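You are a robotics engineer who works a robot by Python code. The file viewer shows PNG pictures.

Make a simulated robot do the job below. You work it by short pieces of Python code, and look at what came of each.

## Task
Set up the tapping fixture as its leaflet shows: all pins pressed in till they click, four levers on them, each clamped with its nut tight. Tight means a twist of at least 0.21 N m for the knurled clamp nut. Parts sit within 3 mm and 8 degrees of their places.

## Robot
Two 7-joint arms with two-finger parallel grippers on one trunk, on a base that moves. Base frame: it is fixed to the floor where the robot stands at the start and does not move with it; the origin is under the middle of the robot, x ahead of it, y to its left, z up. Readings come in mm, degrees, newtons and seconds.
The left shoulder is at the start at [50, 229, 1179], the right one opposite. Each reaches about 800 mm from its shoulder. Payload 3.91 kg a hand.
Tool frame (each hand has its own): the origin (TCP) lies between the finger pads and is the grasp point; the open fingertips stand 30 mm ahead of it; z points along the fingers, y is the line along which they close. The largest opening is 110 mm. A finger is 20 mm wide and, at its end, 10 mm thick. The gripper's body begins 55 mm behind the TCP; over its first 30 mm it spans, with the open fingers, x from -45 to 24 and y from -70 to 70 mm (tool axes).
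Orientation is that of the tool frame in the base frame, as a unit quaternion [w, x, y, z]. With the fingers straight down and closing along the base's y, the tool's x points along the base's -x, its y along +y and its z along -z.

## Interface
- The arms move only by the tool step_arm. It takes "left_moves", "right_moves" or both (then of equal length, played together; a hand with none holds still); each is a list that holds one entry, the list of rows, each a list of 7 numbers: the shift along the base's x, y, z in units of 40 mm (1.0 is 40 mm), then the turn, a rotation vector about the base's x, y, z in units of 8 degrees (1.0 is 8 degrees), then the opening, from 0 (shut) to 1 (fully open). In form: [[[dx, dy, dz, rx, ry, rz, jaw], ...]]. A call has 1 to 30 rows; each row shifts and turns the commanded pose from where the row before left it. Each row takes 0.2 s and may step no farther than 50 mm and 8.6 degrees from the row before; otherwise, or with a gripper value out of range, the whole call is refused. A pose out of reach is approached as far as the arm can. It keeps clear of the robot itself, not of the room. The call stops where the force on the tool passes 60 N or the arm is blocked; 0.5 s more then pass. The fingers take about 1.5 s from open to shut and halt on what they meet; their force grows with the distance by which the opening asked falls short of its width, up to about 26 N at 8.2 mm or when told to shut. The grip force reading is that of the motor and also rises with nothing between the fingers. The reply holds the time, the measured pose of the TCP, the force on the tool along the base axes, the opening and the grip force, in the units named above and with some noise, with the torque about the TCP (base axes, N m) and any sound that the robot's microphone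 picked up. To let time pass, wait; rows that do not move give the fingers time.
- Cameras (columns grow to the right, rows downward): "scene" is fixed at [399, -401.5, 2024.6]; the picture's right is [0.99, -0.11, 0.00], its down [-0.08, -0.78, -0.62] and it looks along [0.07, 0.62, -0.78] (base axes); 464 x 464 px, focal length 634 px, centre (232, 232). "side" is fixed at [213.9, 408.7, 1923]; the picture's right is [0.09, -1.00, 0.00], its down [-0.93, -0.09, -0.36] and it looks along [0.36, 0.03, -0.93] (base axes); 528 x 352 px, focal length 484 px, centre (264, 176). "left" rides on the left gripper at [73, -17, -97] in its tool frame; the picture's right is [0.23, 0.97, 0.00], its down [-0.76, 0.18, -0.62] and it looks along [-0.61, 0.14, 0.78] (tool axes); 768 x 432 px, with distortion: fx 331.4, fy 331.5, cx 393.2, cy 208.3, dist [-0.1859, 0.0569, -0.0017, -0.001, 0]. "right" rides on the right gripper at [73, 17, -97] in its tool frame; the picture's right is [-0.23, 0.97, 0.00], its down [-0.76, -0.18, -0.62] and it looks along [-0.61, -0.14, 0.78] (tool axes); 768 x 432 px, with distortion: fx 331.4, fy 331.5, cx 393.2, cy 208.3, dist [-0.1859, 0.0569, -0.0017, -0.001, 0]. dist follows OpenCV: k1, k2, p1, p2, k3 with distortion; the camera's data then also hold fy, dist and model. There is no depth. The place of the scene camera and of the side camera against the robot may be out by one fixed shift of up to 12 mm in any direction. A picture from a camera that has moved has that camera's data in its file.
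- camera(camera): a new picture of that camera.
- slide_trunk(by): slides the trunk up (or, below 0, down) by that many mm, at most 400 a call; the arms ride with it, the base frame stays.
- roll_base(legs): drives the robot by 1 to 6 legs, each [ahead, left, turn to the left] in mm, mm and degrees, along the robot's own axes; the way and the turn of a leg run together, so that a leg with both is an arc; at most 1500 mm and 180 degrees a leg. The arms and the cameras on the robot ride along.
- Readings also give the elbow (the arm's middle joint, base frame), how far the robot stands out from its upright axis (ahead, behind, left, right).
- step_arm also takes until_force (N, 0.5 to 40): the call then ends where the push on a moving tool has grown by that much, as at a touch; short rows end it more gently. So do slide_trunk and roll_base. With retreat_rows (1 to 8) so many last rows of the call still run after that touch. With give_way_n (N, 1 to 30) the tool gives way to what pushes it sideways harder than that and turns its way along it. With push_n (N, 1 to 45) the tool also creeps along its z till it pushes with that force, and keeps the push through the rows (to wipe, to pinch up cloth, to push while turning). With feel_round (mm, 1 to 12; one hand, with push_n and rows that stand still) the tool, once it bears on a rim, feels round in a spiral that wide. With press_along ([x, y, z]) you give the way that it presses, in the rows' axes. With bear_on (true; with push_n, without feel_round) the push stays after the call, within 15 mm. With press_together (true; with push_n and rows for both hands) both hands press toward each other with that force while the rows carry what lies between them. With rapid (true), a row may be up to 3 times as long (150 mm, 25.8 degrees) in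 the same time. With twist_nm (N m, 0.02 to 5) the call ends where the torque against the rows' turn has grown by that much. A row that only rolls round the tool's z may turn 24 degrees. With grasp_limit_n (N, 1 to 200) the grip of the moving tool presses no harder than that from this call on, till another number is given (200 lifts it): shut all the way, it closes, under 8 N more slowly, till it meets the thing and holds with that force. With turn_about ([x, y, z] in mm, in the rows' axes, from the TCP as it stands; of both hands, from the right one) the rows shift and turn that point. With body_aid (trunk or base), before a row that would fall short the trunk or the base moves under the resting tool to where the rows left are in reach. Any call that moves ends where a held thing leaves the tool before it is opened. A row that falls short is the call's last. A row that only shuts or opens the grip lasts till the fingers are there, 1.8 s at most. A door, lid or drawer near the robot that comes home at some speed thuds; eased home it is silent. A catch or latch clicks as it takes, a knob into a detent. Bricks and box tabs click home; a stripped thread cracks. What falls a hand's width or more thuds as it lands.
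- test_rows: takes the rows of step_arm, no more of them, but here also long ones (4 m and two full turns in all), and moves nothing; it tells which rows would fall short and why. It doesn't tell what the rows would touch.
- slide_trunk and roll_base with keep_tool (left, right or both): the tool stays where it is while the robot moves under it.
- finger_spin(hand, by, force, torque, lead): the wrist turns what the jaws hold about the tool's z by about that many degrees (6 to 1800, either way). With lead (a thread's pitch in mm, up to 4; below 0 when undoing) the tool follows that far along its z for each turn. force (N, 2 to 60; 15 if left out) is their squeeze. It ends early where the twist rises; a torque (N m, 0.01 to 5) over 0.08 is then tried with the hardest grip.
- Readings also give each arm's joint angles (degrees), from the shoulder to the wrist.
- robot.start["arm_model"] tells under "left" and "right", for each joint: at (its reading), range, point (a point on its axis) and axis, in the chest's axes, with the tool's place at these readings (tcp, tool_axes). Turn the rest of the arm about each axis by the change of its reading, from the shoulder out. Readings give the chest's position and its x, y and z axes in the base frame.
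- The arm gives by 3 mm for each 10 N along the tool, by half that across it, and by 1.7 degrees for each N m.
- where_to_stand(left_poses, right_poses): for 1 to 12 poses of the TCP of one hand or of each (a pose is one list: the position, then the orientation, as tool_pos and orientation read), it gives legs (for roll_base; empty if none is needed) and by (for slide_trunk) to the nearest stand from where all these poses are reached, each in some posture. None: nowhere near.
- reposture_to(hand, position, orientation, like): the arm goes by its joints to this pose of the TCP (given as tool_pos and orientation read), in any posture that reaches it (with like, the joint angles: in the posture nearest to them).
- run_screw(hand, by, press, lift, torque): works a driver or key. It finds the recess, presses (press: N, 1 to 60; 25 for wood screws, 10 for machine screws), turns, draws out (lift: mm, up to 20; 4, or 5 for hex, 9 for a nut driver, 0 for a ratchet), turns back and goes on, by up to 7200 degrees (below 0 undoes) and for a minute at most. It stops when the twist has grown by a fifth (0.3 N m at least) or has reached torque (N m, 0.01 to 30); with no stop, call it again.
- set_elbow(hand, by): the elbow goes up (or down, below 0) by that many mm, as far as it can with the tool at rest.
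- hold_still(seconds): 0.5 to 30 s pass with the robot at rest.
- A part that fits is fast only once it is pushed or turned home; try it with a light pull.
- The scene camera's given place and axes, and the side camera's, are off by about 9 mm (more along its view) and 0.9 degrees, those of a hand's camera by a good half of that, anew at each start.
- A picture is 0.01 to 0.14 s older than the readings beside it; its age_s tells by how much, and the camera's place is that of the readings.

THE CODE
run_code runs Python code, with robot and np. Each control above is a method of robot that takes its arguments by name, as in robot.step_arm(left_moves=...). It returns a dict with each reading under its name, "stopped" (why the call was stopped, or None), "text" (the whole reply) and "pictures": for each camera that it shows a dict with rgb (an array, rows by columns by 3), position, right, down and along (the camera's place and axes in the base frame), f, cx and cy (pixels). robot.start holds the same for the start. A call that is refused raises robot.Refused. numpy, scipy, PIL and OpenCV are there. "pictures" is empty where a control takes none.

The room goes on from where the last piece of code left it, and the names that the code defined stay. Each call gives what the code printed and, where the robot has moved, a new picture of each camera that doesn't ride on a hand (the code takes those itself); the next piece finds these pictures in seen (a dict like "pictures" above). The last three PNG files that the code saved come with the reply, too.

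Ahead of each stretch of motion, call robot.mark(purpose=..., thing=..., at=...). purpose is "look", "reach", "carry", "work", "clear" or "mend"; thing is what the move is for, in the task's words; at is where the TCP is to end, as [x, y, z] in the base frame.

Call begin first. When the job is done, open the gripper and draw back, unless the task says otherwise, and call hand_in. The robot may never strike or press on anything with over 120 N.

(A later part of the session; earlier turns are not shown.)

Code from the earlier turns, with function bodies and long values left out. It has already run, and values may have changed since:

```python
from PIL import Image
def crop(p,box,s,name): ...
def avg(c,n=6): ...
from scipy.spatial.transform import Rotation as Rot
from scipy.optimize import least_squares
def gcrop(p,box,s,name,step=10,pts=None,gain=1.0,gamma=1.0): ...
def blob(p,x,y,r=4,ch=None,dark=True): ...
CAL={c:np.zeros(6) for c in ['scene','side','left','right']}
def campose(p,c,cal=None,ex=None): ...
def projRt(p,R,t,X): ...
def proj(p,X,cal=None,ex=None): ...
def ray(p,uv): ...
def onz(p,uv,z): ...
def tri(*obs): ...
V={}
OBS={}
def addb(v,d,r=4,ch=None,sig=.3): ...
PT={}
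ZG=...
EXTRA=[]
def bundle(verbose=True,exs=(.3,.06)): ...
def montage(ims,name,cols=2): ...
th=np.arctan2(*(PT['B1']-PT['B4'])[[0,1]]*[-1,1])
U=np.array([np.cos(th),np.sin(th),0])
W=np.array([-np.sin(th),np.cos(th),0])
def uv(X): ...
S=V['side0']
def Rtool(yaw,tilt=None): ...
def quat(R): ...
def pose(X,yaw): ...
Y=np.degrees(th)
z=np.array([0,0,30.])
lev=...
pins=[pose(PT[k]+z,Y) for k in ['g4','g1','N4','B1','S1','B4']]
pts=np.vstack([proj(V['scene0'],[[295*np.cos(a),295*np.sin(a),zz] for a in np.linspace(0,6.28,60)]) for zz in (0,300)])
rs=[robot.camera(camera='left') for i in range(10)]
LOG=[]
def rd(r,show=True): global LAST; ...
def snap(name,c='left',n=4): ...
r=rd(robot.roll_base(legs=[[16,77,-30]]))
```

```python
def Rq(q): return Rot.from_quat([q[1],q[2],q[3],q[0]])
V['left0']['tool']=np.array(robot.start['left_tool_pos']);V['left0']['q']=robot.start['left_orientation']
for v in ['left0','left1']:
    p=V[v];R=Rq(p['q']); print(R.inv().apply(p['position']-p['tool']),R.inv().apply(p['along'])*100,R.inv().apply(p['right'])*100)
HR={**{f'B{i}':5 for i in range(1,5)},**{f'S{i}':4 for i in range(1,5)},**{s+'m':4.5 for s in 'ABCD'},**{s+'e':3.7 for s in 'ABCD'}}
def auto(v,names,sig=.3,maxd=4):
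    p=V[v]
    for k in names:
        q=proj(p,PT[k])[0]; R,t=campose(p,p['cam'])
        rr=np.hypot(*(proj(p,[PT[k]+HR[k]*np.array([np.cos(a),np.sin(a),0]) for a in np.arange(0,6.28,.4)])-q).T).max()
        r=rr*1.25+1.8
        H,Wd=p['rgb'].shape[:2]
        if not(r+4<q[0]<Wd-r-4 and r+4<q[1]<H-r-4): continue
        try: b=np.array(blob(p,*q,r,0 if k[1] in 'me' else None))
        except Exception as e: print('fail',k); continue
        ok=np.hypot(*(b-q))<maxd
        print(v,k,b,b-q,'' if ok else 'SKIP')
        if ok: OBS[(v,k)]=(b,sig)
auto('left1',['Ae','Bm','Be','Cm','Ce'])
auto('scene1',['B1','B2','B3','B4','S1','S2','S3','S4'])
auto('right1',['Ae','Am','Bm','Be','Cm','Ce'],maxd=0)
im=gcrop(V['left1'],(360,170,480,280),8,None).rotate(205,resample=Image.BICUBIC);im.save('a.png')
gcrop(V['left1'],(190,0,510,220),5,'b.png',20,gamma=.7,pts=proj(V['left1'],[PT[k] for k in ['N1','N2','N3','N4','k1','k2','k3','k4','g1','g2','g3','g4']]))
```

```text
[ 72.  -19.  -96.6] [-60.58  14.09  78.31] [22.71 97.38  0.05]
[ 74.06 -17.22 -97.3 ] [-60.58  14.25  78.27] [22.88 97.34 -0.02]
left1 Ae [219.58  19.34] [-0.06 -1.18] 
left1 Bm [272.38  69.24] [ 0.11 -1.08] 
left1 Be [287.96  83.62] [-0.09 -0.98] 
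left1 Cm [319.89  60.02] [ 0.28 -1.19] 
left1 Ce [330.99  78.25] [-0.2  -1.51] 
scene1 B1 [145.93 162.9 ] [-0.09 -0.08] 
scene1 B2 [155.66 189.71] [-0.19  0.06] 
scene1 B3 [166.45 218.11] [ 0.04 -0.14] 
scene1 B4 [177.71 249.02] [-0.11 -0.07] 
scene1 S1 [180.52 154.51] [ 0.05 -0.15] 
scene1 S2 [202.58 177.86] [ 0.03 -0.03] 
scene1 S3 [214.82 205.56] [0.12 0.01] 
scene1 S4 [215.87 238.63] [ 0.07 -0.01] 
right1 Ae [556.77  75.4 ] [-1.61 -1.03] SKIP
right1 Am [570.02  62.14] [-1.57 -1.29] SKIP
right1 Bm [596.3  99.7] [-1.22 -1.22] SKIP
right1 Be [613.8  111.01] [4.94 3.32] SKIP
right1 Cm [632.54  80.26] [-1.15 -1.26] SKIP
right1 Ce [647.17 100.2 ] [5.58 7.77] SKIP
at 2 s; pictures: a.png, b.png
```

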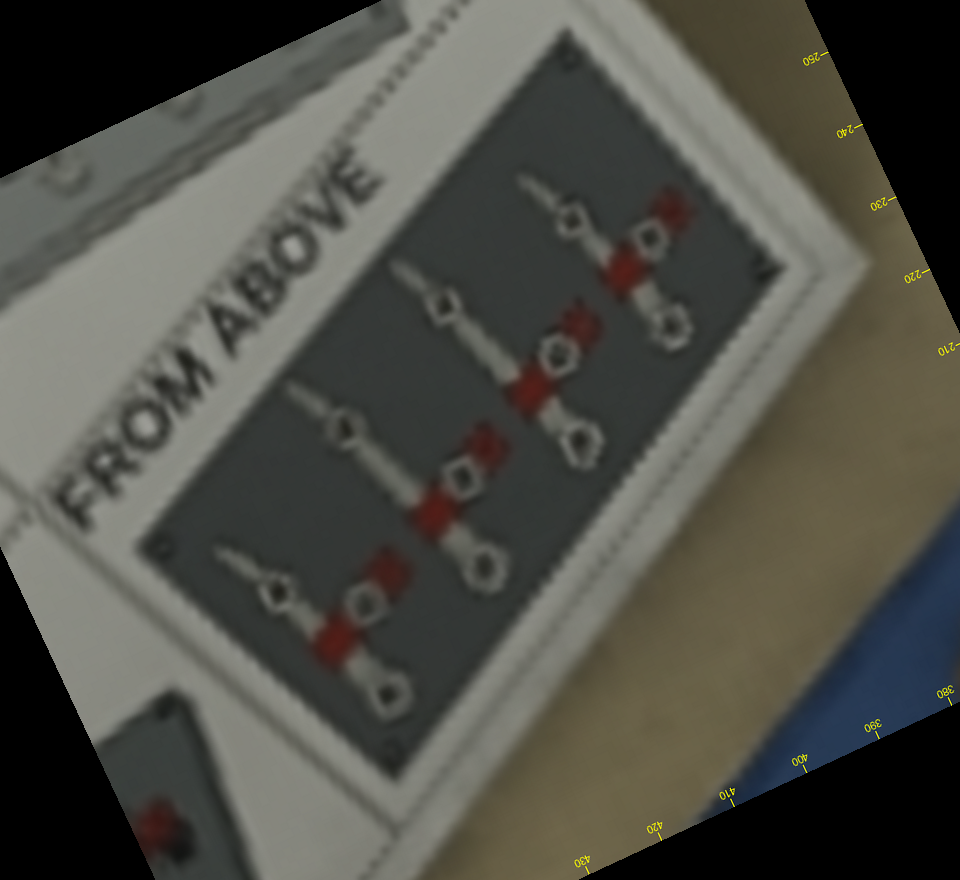

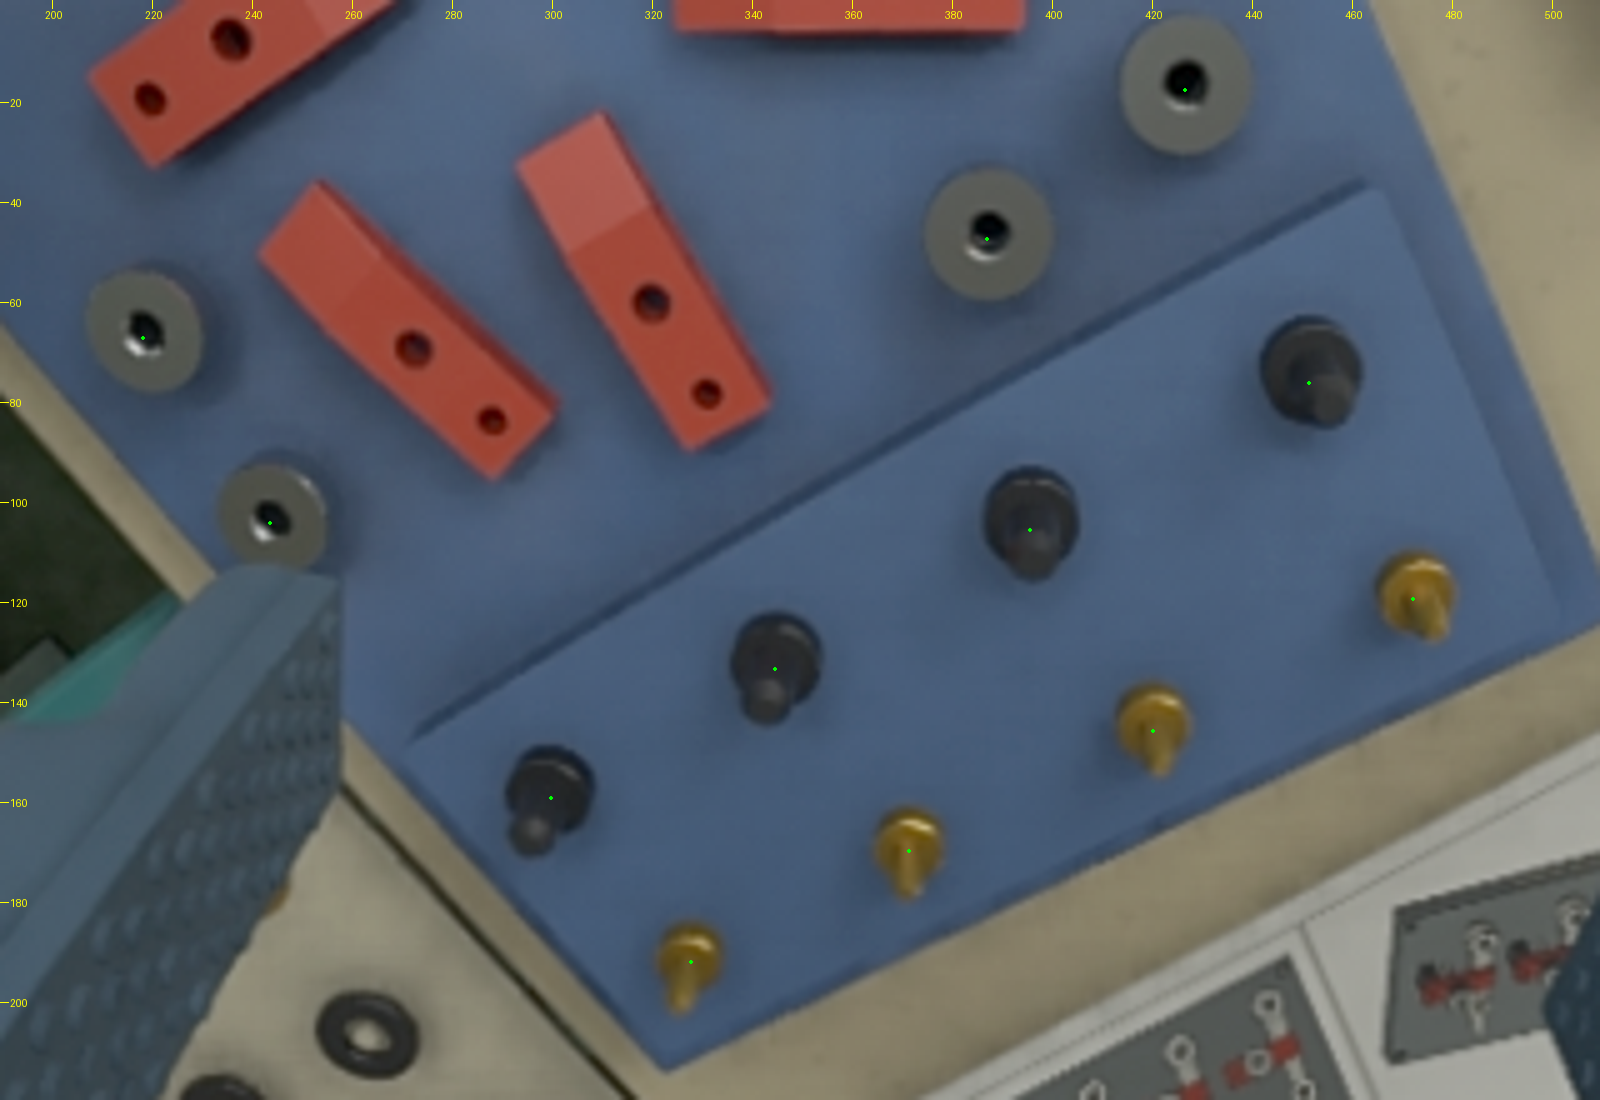

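```python
addb('left1',dict(N1=(426.7,16.5),N2=(387.2,46.3),N4=(218.2,66.4),N3=(243.7,103.7)),0,sig=.5)
CMD=dict(p=np.array([549.,239.,1163.6]),yaw=-30.36,gap=110.)
def smooth_path(wps,r=40):
    # polyline with rounded corners
    wps=[np.array(w,float) for w in wps]; out=[wps[0]]
    for i in range(1,len(wps)-1):
        a,b,c=wps[i-1:i+2]; la,lc=np.linalg.norm(a-b),np.linalg.norm(c-b)
        if la<1e-6 or lc<1e-6: continue
        p0=b+(a-b)/la*min(r,la*.5); p2=b+(c-b)/lc*min(r,lc*.5)
        out+=[(1-t)**2*p0+2*t*(1-t)*b+t*t*p2 for t in np.linspace(0,1,12)]
    out.append(wps[-1]); return np.array(out)
def mkrows(wps,yaw=None,gap=None,v=42,w=8,n=None,ys=(0,1),gs=(0,.8),r=40):
    pts=smooth_path([CMD['p']]+list(wps),r)
    s=np.r_[0,np.cumsum(np.linalg.norm(np.diff(pts,axis=0),axis=1))]; L=s[-1]
    yaw=CMD['yaw'] if yaw is None else yaw; gap=CMD['gap'] if gap is None else gap
    N=n or 1
    while True:
        sp=np.minimum(np.minimum(np.arange(1,N+1),np.arange(N,0,-1)),3.); f=np.r_[0,np.cumsum(sp)/sp.sum()]
        Pp=np.c_[[np.interp(f*L,s,pts[:,i]) for i in range(3)]].T
        Yy=CMD['yaw']+(yaw-CMD['yaw'])*np.clip((f-ys[0])/(ys[1]-ys[0]),0,1)
        if np.linalg.norm(np.diff(Pp,axis=0),axis=1).max()<=v and np.abs(np.diff(Yy)).max()<=w: break
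        N+=1
    G=CMD['gap']+(gap-CMD['gap'])*np.clip((f-gs[0])/(gs[1]-gs[0]),0,1)
    rows=[[*map(float,(Pp[i+1]-Pp[i])/40),0.,0.,float((Yy[i+1]-Yy[i])/8),float(G[i+1]/110)] for i in range(N)]
    return rows,dict(p=Pp[-1].copy(),yaw=yaw,gap=gap)
def go(wps,yaw=None,gap=None,test=False,opts={},hold=0,**kw):
    rows,end=mkrows(wps,yaw,gap,**kw)
    rows+=[[0.]*6+[rows[-1][6]]]*hold
    if test:
        print(len(rows),robot.test_rows(left_moves=[rows])['text']); return
    r=rd(robot.step_arm(left_moves=[rows],**opts))
    CMD.update(end)
    if r['stopped']: CMD['p']=np.array(r['left_tool_pos'],float)
    LOG[-1]['cmd']=dict(CMD)
    print('   cmd',CMD['p'],'meas-cmd',np.array(r['left_tool_pos'])-CMD['p'],'J',r['left_joint angles'])
    return r
tgt=np.array([602.5,294,975])
go([tgt],Y,36,test=True)
go([tgt],Y,36)
print(LAST['pictures'].keys())
p=snap('left2')
R=Rq(p['q']); print(R.inv().apply(p['position']-p['tool']),R.inv().apply(p['position']-CMD['p']))
gcrop(p,(0,0,768,432),2,'a.png',20,pts=proj(p,list(PT.values())),gamma=.8)
```

```text
8 every row is in reach
t 4.2 pos [600.9, 295.1, 973.6] yaw,ry,rx [12.86  0.1  -0.13] F [0.7, -0.6, 0.5] T [-0.02, 0.0, 0.0] gap 35.7 0.1 stop None
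   >> left joints allow a turn about the tool's z of: [230.0, -150.0]
   cmd [602.5 294.  975. ] meas-cmd [-1.6  1.1 -1.4] J [-16.1, 104.3, 2.1, 102.9, 100.8, -73.1, 56.8]
dict_keys([])
[ 71.1  -17.74 -97.21] [ 72.41 -16.31 -95.81]
at 4 s; pictures: scene, side, a.png
```

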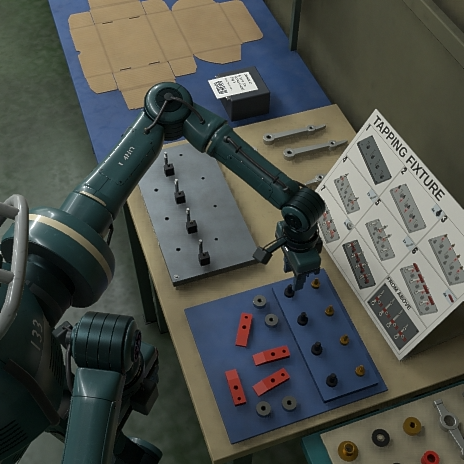

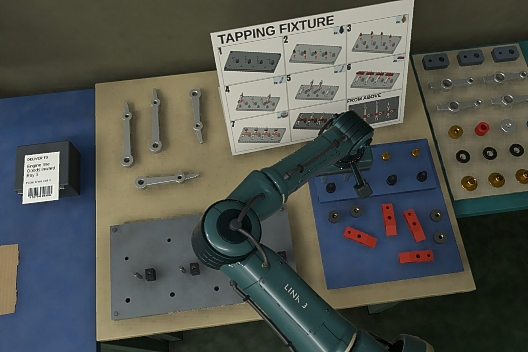

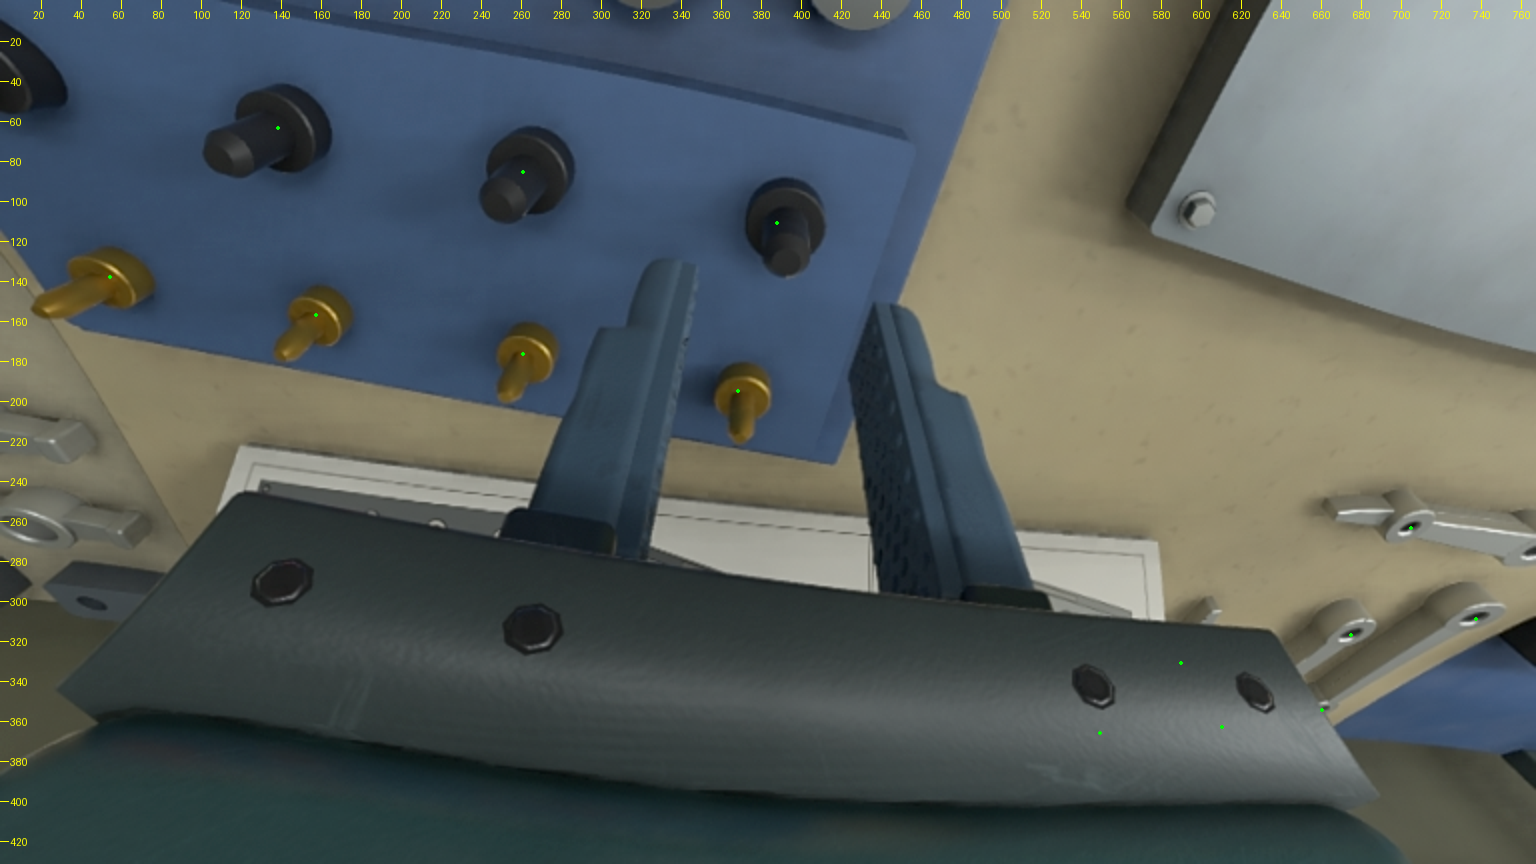

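```python
CT=np.array([73,-17,-97.])
Rs=[ (Rq(V[v]['q']).inv().as_matrix()@np.array([V[v]['right'],V[v]['down'],V[v]['along']]).T) for v in ['left0','left1','left2']]
print(np.array(Rs)*100)
RCT=Rot.from_matrix(Rs).mean().as_matrix()
TOOLCAM=dict(V['left0']); TOOLCAM.update(position=CT,right=RCT[:,0],down=RCT[:,1],along=RCT[:,2],ex=np.zeros(6))
def tips(g): return np.array([[10,g/2,30],[-10,g/2,30],[10,-g/2,30],[-10,-g/2,30]])
montage([gcrop(V['left2'],(310,120,370,190),10,None,gamma=.6,pts=proj(TOOLCAM,tips(35.7))),gcrop(V['left2'],(410,135,470,205),10,None,gamma=.6,pts=proj(TOOLCAM,tips(35.7))),gcrop(V['left1'],(215,100,275,170),10,None,gamma=.6,pts=proj(TOOLCAM,tips(110))),gcrop(V['left0'],(485,150,545,220),10,None,gamma=.6,pts=proj(TOOLCAM,tips(110)))],'a.png')
gcrop(V['left2'],(230,50,430,230),7,'b.png',gamma=.6)
gcrop(V['left2'],(0,20,200,200),7,'c.png',gamma=.6)
```

```text
[[[ 22.71 -76.25 -60.58]
  [ 97.38  17.82  14.09]
  [  0.05 -62.19  78.31]]

 [[ 22.88 -76.21 -60.58]
  [ 97.34  17.91  14.25]
  [ -0.02 -62.23  78.27]]

 [[ 22.84 -76.17 -60.65]
  [ 97.36  17.95  14.1 ]
  [  0.14 -62.27  78.24]]]
at 4 s; pictures: a.png, b.png, c.png
```

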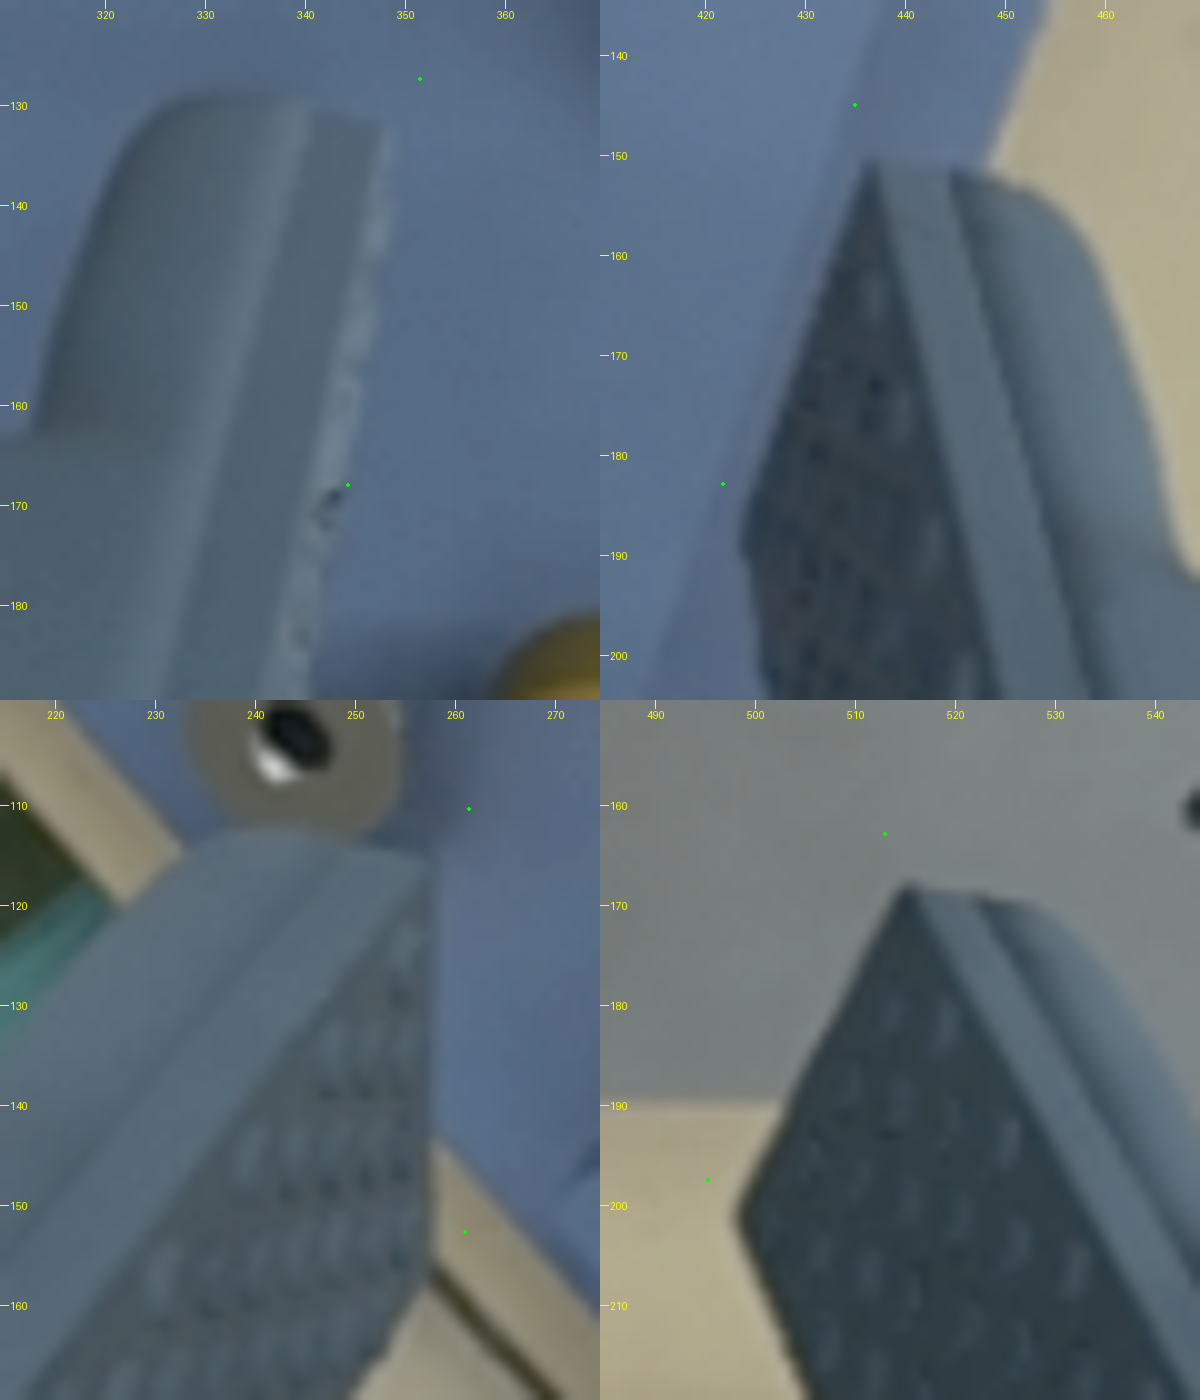

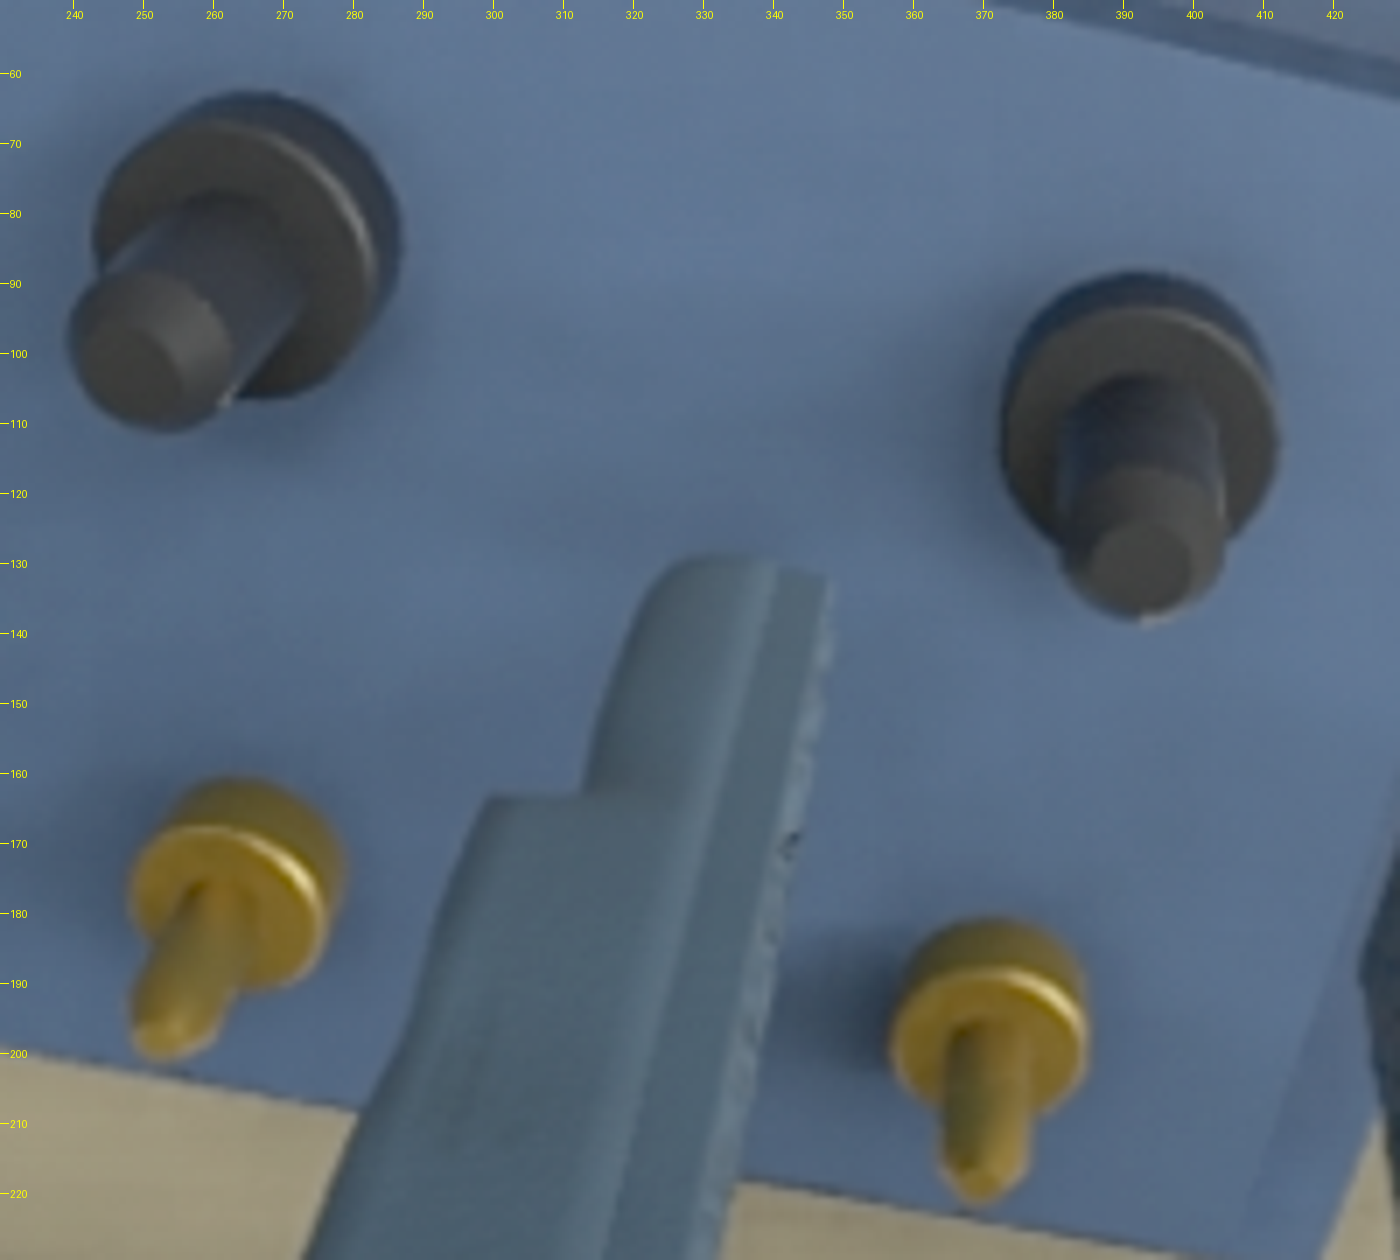

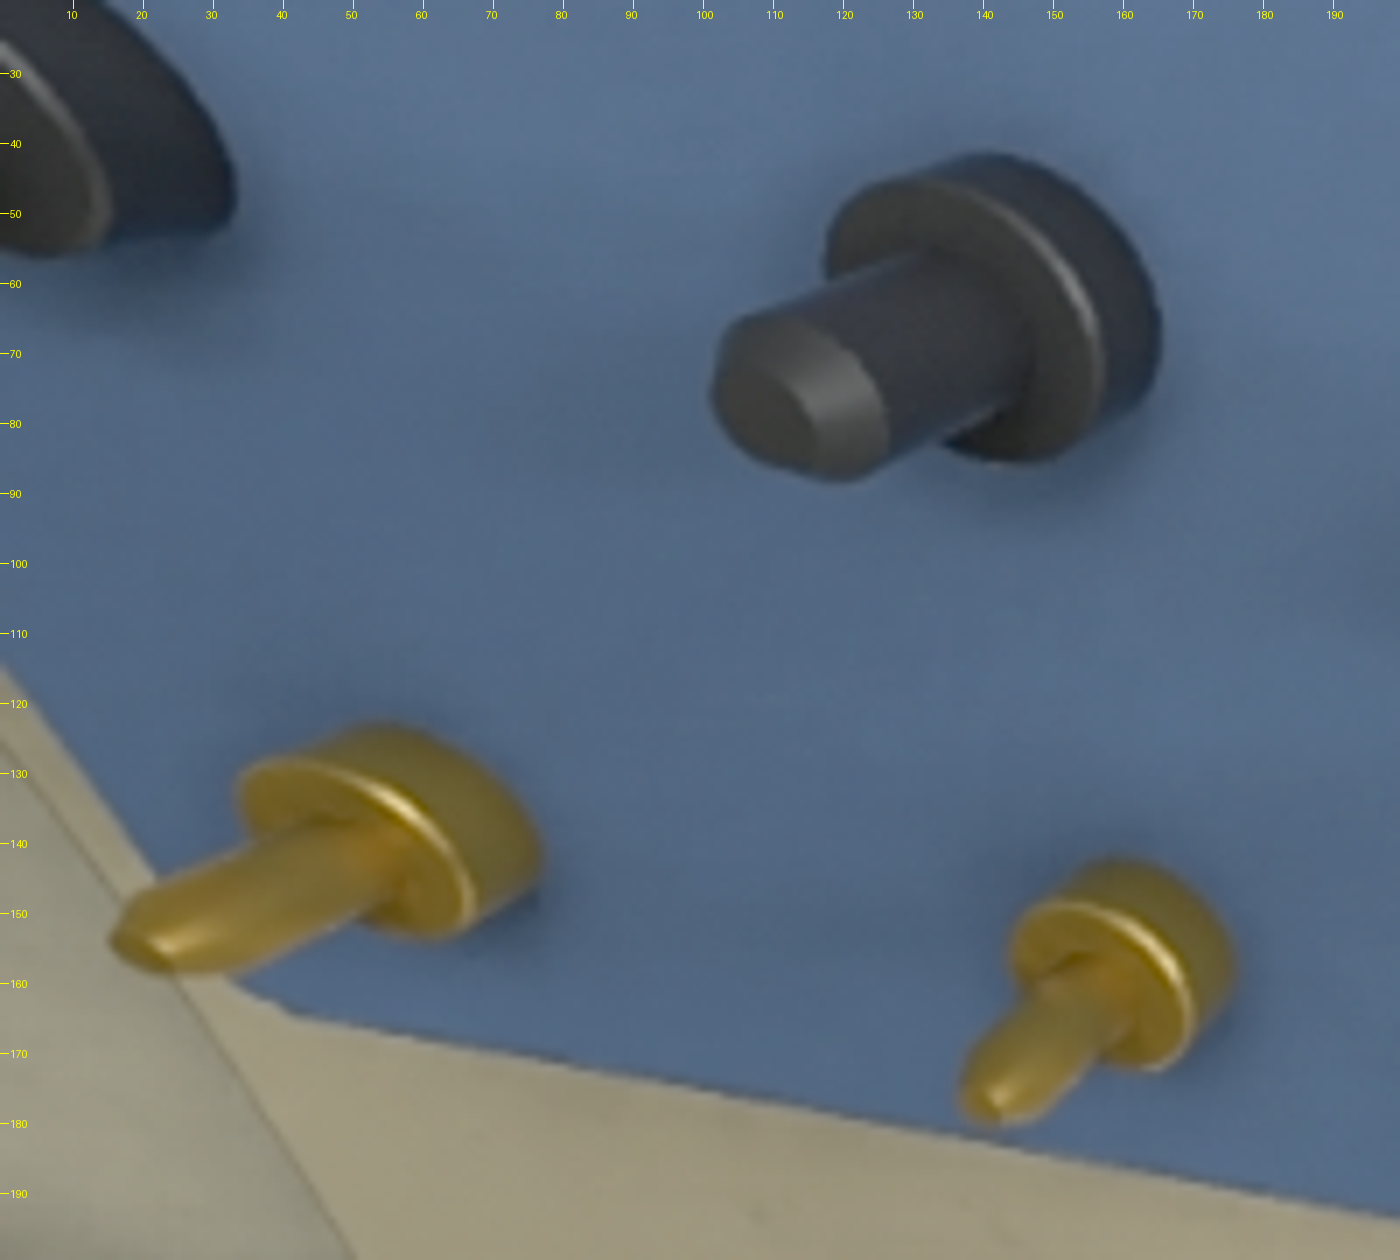

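```python
from scipy.ndimage import map_coordinates,gaussian_filter1d
from scipy.spatial import ConvexHull
AN=np.linspace(0,2*np.pi,48,endpoint=False); CIRC=np.c_[np.cos(AN),np.sin(AN),0*AN]
def hulls(p,X,prof,Rm=None):
    Rm=np.eye(3) if Rm is None else Rm
    R,t=campose(p,p['cam']); out=[]
    for seg in prof:
        pts=np.vstack([projRt(p,R,t,X+(r*CIRC+[0,0,z])@Rm.T) for r,z in seg])
        h=ConvexHull(pts); out.append((pts[h.vertices],h.equations))
    return out
def sdist(H,q): return np.min([(q@e[:,:2].T+e[:,2]).max(1) for _,e in H],0)
def contour(H,step=1.5):
    P_,N_=[],[]
    for i,(v,e) in enumerate(H):
        v=np.vstack([v,v[:1]]); s=np.r_[0,np.cumsum(np.linalg.norm(np.diff(v,axis=0),axis=1))]
        t=np.arange(0,s[-1],step); q=np.c_[np.interp(t,s,v[:,0]),np.interp(t,s,v[:,1])]
        n=e[(q@e[:,:2].T+e[:,2]).argmax(1),:2]
        oth=[h for j,h in enumerate(H) if j!=i]
        m=sdist(oth,q)>1.0 if oth else np.ones(len(q),bool)
        P_.append(q[m]);N_.append(n[m])
    return np.vstack(P_),np.vstack(N_)
def edges(p,q,n,rng=3,thr=3,wt=(1,1,1),sign=0):
    a=p['rgb'].astype(float); t=np.arange(-rng-1,rng+1.01,.25)
    xy=q[:,None,:]+t[None,:,None]*n[:,None,:]
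    pr=np.stack([map_coordinates(a[:,:,c],[xy[...,1],xy[...,0]],order=1,mode='nearest') for c in range(3)],-1)
    g=gaussian_filter1d(pr,2.5,axis=1,order=1)*4
    g=np.linalg.norm(g*wt,axis=2)/np.linalg.norm(wt) if sign==0 else sign*(g@np.array(wt))/np.abs(wt).sum()
    g=g[:,4:-4];t=t[4:-4]; i=g.argmax(1)
    ok=(g.max(1)>thr)&(i>0)&(i<len(t)-1)&(q[:,0]>4)&(q[:,1]>4)&(q[:,0]<a.shape[1]-5)&(q[:,1]<a.shape[0]-5)
    return (q+t[i][:,None]*n),ok
def fitsil(p,model,x0,rngs=(5,3,2,1.5),mask=None,prior=None,**kw):
    x=np.array(x0,float)
    for rng in rngs:
        E=[]
        for H in model(x):
            q,n=contour(H); e,ok=edges(p,q,n,rng,**kw)
            if mask is not None: ok&=mask(q)
            E.append(e[ok])
        f=lambda x:np.concatenate([sdist(H,e) for H,e in zip(model(x),E)]+([prior(x)] if prior else []))
        s=least_squares(f,x,loss='cauchy',f_scale=max(.3,rng/5),diff_step=None,max_nfev=30); x=s.x
    return x,np.vstack(E),np.median(np.abs(s.fun))
def pinprof(s): 
    Rc,hc,rp,h1,rt,h2=s
    return [[(Rc,-hc),(Rc,-.3)],[(rp,0),(rp,h1),(rt,h2)]]
p=V['left2']
init=dict(k1=(392,113),k2=(262.5,86.5),k3=(137,65.5),g1=(370.7,199),g2=(262,179),g3=(156.5,160),g4=(51,140.5))
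SH={}
for t,ks,s0 in [('k',['k1','k2','k3'],[11,8,6,16,3.5,20]),('g',['g1','g2','g3','g4'],[9,8,4,16,2,20])]:
    X0=np.array([onz(p,init[k],896) for k in ks])
    model=lambda x:[hulls(p,X0[i]+[x[6+2*i],x[7+2*i],0],pinprof(x[:6])) for i in range(len(ks))]
    x,E,r=fitsil(p,model,s0+[0]*(2*len(ks)),**(dict(sign=1) if t=='k' else dict(sign=1,wt=(-1,0,1))))
    print(t,x,r); SH[t]=x[:6]
    for i,k in enumerate(ks): PT[k]=X0[i]+[x[6+2*i],x[7+2*i],0]; print(k,PT[k],uv(PT[k]))
    gcrop(p,(0,20,430,230),3.5,t+'.png',20,pts=np.vstack([contour(H,3)[0] for H in model(x)]),gamma=.7)
```

```text
k [11.12  9.19  6.02 18.48  3.52 22.8   0.04  0.15  0.61  0.15  0.53  0.04] 0.01661590914449107
k1 [602.09 296.34 896.  ] [652.88 155.17 896.  ]
k2 [618.13 226.58 896.  ] [653.02  83.59 896.  ]
k3 [634.15 156.76 896.  ] [653.13  11.95 896.  ]
g [ 9.    9.25  4.04 14.69  2.12 19.02  0.66  0.39  1.04 -0.03  1.02 -0.1   1.19 -0.52] 0.028457691333073853
g1 [662.04 310.17 896.  ] [714.41 155.33 896.  ]
g2 [678.1  240.35 896.  ] [714.56  83.69 896.  ]
g3 [694.18 170.46 896.  ] [714.7   11.97 896.  ]
g4 [710.18 100.47 896.  ] [714.76 -59.83 896.  ]
at 4 s; pictures: k.png, g.png
```

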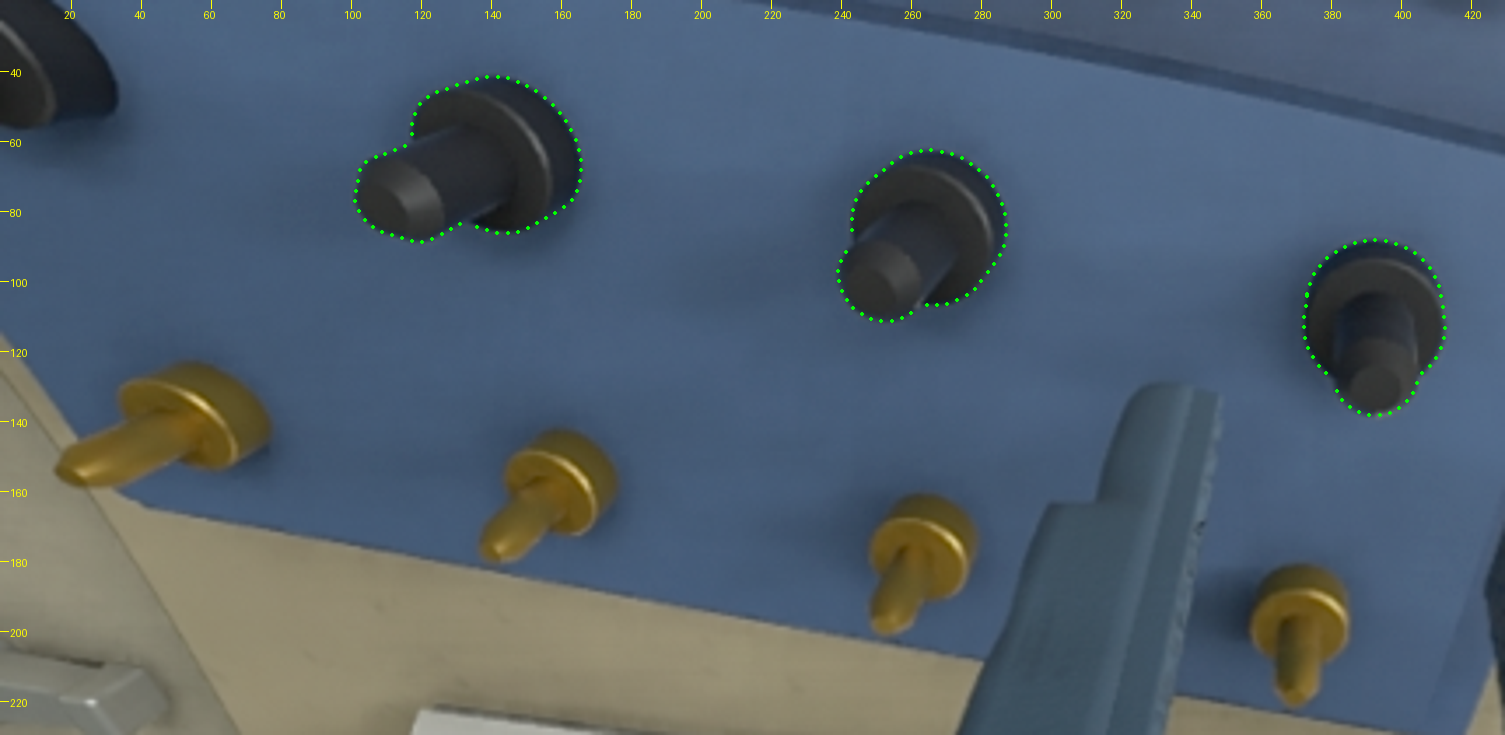

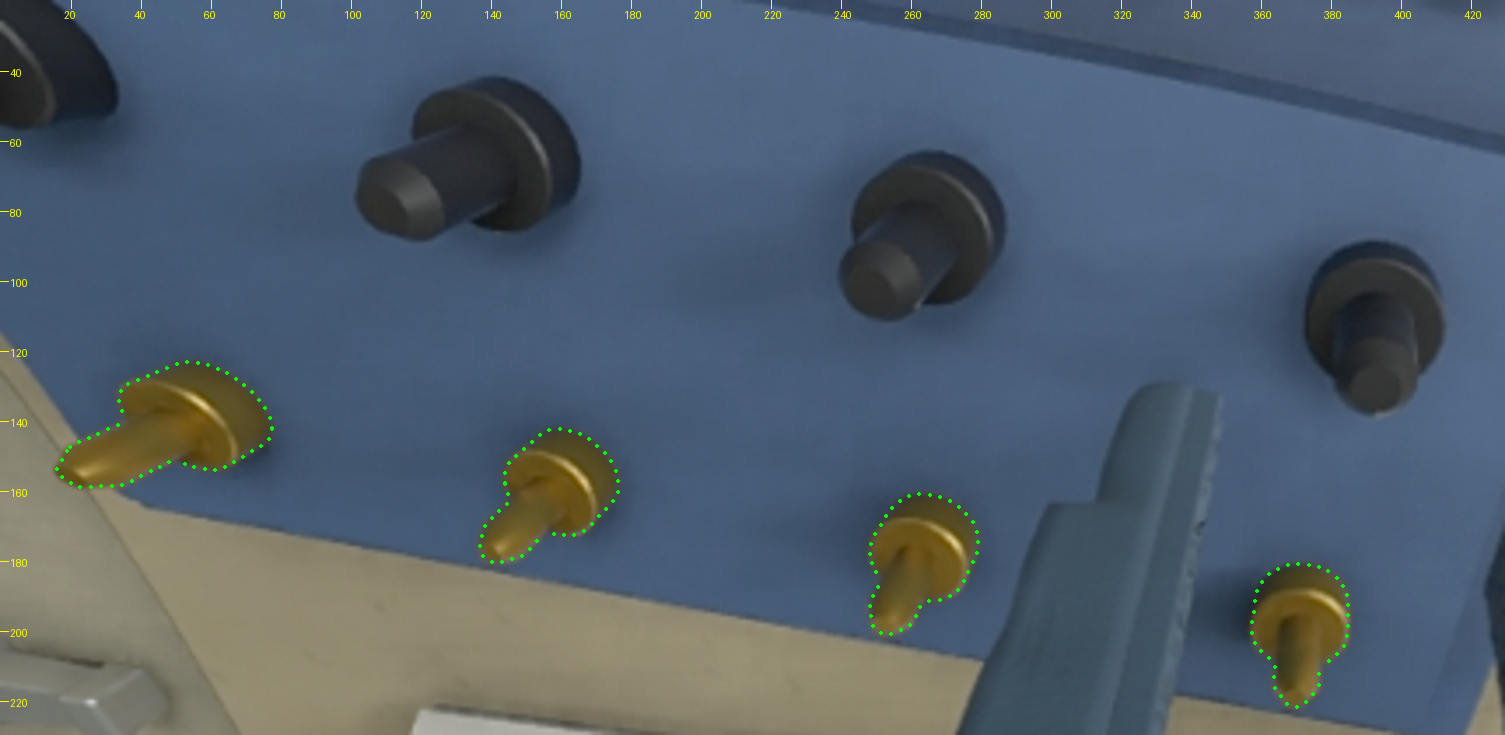

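```python
for k in init: OBS[('left2',k)]=(proj(V['left2'],PT[k])[0],.2)
for k in init: PT[k]=onz(V['left2'],OBS[('left2',k)][0],900)
PT['k4']=2*PT['k3']-PT['k2']
SH={'k':[10.9,9,5.9,18,3.45,22.2],'g':[8.9,9,3.95,14.3,2.1,18.5]}
EK={'k':dict(sign=1),'g':dict(sign=1,wt=(-1,0,1))}
def pinobs(v,ks,sig=.25,rngs=(4,2.5,1.5),mask=None,show=True):
    p=V[v]; allp=[]
    for k in ks:
        t=k[0].lower(); model=lambda x:[hulls(p,PT[k]+[x[0],x[1],0],pinprof(SH[t]))]
        x,E,r=fitsil(p,model,[0,0],rngs=rngs,mask=mask,**EK[t])
        OBS[(v,k)]=(proj(p,PT[k]+[x[0],x[1],0])[0],sig)
        if show: print(v,k,x,len(E),round(r,2))
        allp.append(contour(model(x)[0],3)[0])
    return np.vstack(allp)
ALLP=['k1','k2','k3','k4','g1','g2','g3','g4']
pinobs('left1',ALLP); pinobs('left0',['k1','g1','g2']); pinobs('right0',['k3','k4','g3','g4'],.4); pinobs('side0',ALLP,.3,(2,1.5),show=False); pinobs('scene0',ALLP,.3,(2,1.5),show=False)
ZG['pins']=ALLP
TIPO=[(1,1,35.7,(435.8,150.3)),(-1,1,35.7,(423.3,188)),(1,-1,35.7,(348.2,132)),(1,1,110,(514.6,167.8)),(-1,1,110,(497.7,201)),(1,-1,110,(257.8,115.5)),(-1,-1,110,(257.8,157))]
def tipres(cal,X=None,idx=None,ret=False):
    obs=np.array([o[3] for o in TIPO]).ravel()
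    g=lambda a:proj(TOOLCAM,[[sx*(9.5+a[0]),sy*(gp/2+.8+a[1]),30+a[2]] for sx,sy,gp,_ in TIPO],cal).ravel()
    r=lambda a:np.r_[(g(a)-obs)/.4,a/np.array([1,1,.5])]
    r0=r(np.zeros(3)); J=np.array([r(e)-r0 for e in np.eye(3)]).T
    a=-np.linalg.lstsq(J,r0,rcond=None)[0]
    return (a,r(a)) if ret else r0+J@a
EXTRA[:]=[tipres]
bundle(['k1','k4','g1','B1','B4','S4','N1','Am'],exs=(.8,.08))
print(tipres(CAL,ret=True)); print(np.linalg.norm(PT['k1']-PT['k4'])/3,np.linalg.norm(PT['B1']-PT['B4'])/3,np.linalg.norm(PT['k1']-PT['g1']))
def toolpose(p):
    R,t=campose(p,'left'); Rc,tc=campose(TOOLCAM,'left')
    Rt=R@Rc.T; return Rt,t-Rt@tc
for v in ['left0','left1','left2']: print(toolpose(V[v])[1],V[v]['tool'])
```

```text
left1 k1 [-1.15 -0.78] 41 0.03
left1 k2 [-1.29 -1.09] 41 0.03
left1 k3 [-1.19 -1.25] 42 0.05
left1 k4 [-1.26 -1.4 ] 41 0.01
left1 g1 [-0.95 -0.8 ] 34 0.37
left1 g2 [-0.42 -1.25] 33 0.46
left1 g3 [-0.23 -1.95] 32 0.4
left1 g4 [-0.74 -1.74] 33 0.42
left0 k1 [ 0.45 -1.61] 41 0.21
left0 g1 [ 1.12 -1.68] 31 0.49
left0 g2 [ 1.16 -1.95] 31 0.29
right0 k3 [ 0.05 -1.14] 34 0.17
right0 k4 [-0.39 -1.1 ] 32 0.21
right0 g3 [ 1.49 -0.19] 26 0.26
right0 g4 [ 2.42 -0.55] 23 0.39
scene [-3.38  2.32  5.39 -0.68  0.33  0.25] +- [3.68 3.75 3.66 0.15 0.16 0.13]
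side [-4.51 -6.17  5.19 -0.36  0.17  0.14] +- [4.05 4.6  2.64 0.25 0.21 0.1 ]
left [ 0.54 -1.03  4.45 -0.27  0.53  0.42] +- [0.34 0.47 0.67 0.14 0.12 0.08]
right [-1.43 -2.25 -3.52  0.49 -0.06 -0.18] +- [1.86 1.79 1.78 0.18 0.2  0.14]
scene0 rms 0.22 max 0.70 g2 
side0 rms 0.11 max 0.32 Be 
left0 rms 0.10 max 0.30 L4s [ 0.06  0.94 -0.23  0.06  0.02  0.03]
right0 rms 0.29 max 1.19 Ce [-0.24 -0.05  0.03 -0.    0.02  0.01]
left1 rms 0.13 max 0.40 g3 [ 0.62 -0.39 -0.27 -0.01 -0.01  0.02]
scene1 rms 0.09 max 0.15 B3 
left2 rms 0.05 max 0.10 g2 [-0.44 -0.46  0.53 -0.   -0.03  0.  ]
Am [463.36 100.26 884.97] [0.84 0.89 1.44]
B1 [314.29 704.26 890.3 ] [1.04 1.77 1.54]
B4 [375.21 433.62 890.3 ] [0.77 0.85 1.53]
N1 [535.04 283.73 890.11] [0.91 0.75 1.51]
S4 [461.39 452.97 890.29] [0.85 0.89 1.53]
g1 [658.37 308.56 897.71] [1.08 0.74 1.39]
k1 [599.41 295.1  897.7 ] [0.89 0.67 1.39]
k4 [645.64  89.67 897.68] [1.12 0.97 1.39]
(array([ 0.28, -0.01, -0.09]), array([ 1.25, -0.06, -0.04, -1.75,  0.53,  0.69,  0.06, -0.02, -1.52,  1.46, -0.42, -0.04, -0.3 , -0.3 ,  0.28, -0.01, -0.18]))
70.1889207013967 92.46823000376288 60.47108685953737
[ 357.69  403.6  1163.63] [ 356.7  404.6 1164.3]
[ 548.95  238.19 1163.54] [ 549.3  238.1 1163.5]
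[602.59 294.3  974.41] [600.9 295.1 973.6]
at 4 s; pictures: none, as the robot has not moved
```

```python
def scaleres(cal,X,idx):
    d=lambda a,b:np.linalg.norm(X[idx[a]]-X[idx[b]])
    return np.array([(d('k1','k4')-210)/.3,(d('B1','B4')-276)/.3])
EXTRA[:]=[tipres,scaleres]
bundle(['k1','k4','g1','B1','B4','S4','N1','Am'],exs=(.8,.08))
Z=np.array([0,0,1.])
def off(p): return CMD['p']-toolpose(p)[1]   # add to a world target to get the command
o=off(V['left2']); print(o)
T=PT['k1']+Z*31+o
robot.mark(purpose='reach',thing='first black pin',at=list(map(float,T)))
go([T+Z*28,T],gap=24,v=20,r=10)
p=snap('left3')
def pinfit3(p,X0,t,mask=None,rngs=(6,4,2.5,1.5),prof=None,freez=True,**kw):
    prof=prof or pinprof(SH[t])
    model=lambda x:[hulls(p,X0+(x if freez else np.r_[x,0]),prof)]
    x,E,r=fitsil(p,model,[0,0,0] if freez else [0,0],rngs=rngs,mask=mask,**{**EK[t],**kw})
    return X0+(x if freez else np.r_[x,0]),E,r,contour(model(x)[0],3)[0]
gcrop(p,(0,0,768,432),2,'a.png',20,pts=np.vstack([contour(hulls(p,PT[k],pinprof(SH[k[0]])),3)[0] for k in ALLP if k not in('k4','g4')]),gamma=.7)
```

```text
scene [-3.15  0.97  7.84 -0.74  0.31  0.26] +- [3.66 3.46 2.36 0.14 0.16 0.13]
side [-4.88 -4.91  7.52 -0.31  0.22  0.13] +- [3.92 4.32 1.52 0.24 0.2  0.1 ]
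left [ 0.65 -1.05  4.41 -0.28  0.49  0.4 ] +- [0.32 0.47 0.66 0.14 0.12 0.08]
right [-0.87 -1.93 -3.3   0.49 -0.06 -0.18] +- [1.76 1.75 1.7  0.18 0.2  0.14]
scene0 rms 0.22 max 0.71 g2 
side0 rms 0.11 max 0.32 Be 
left0 rms 0.10 max 0.31 L4s [ 0.32  0.77 -0.46  0.05  0.01  0.03]
right0 rms 0.29 max 1.19 Ce [-0.21 -0.01  0.04 -0.    0.02  0.01]
left1 rms 0.13 max 0.40 g3 [ 0.53 -0.3  -0.31 -0.01  0.    0.03]
scene1 rms 0.10 max 0.19 B1 
left2 rms 0.05 max 0.11 g2 [-0.69 -0.49  0.88 -0.   -0.03  0.  ]
Am [463.22 100.66 886.02] [0.84 0.74 1.02]
B1 [314.6  702.48 891.45] [1.02 0.83 1.13]
B4 [375.26 433.14 891.45] [0.78 0.72 1.13]
N1 [534.73 283.63 891.16] [0.86 0.74 1.14]
S4 [461.17 452.36 891.44] [0.84 0.69 1.13]
g1 [657.72 308.35 898.68] [0.85 0.71 1.03]
k1 [598.95 294.94 898.66] [0.76 0.65 1.03]
k4 [645.06  90.07 898.65] [0.91 0.73 1.03]
[ 0.16 -0.28  0.24]
t 5.4 pos [596.5, 295.5, 929.8] yaw,ry,rx [12.86  0.1  -0.13] F [-0.1, -0.5, 1.0] T [-0.02, -0.01, 0.01] gap 23.6 0.0 stop None
   >> left joints allow a turn about the tool's z of: [230.0, -150.0]
   cmd [599.11 294.67 929.91] meas-cmd [-2.61  0.83 -0.11] J [-24.5, 103.1, 3.6, 103.2, 97.7, -66.7, 58.1]
at 5 s; pictures: scene, side, a.png
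```

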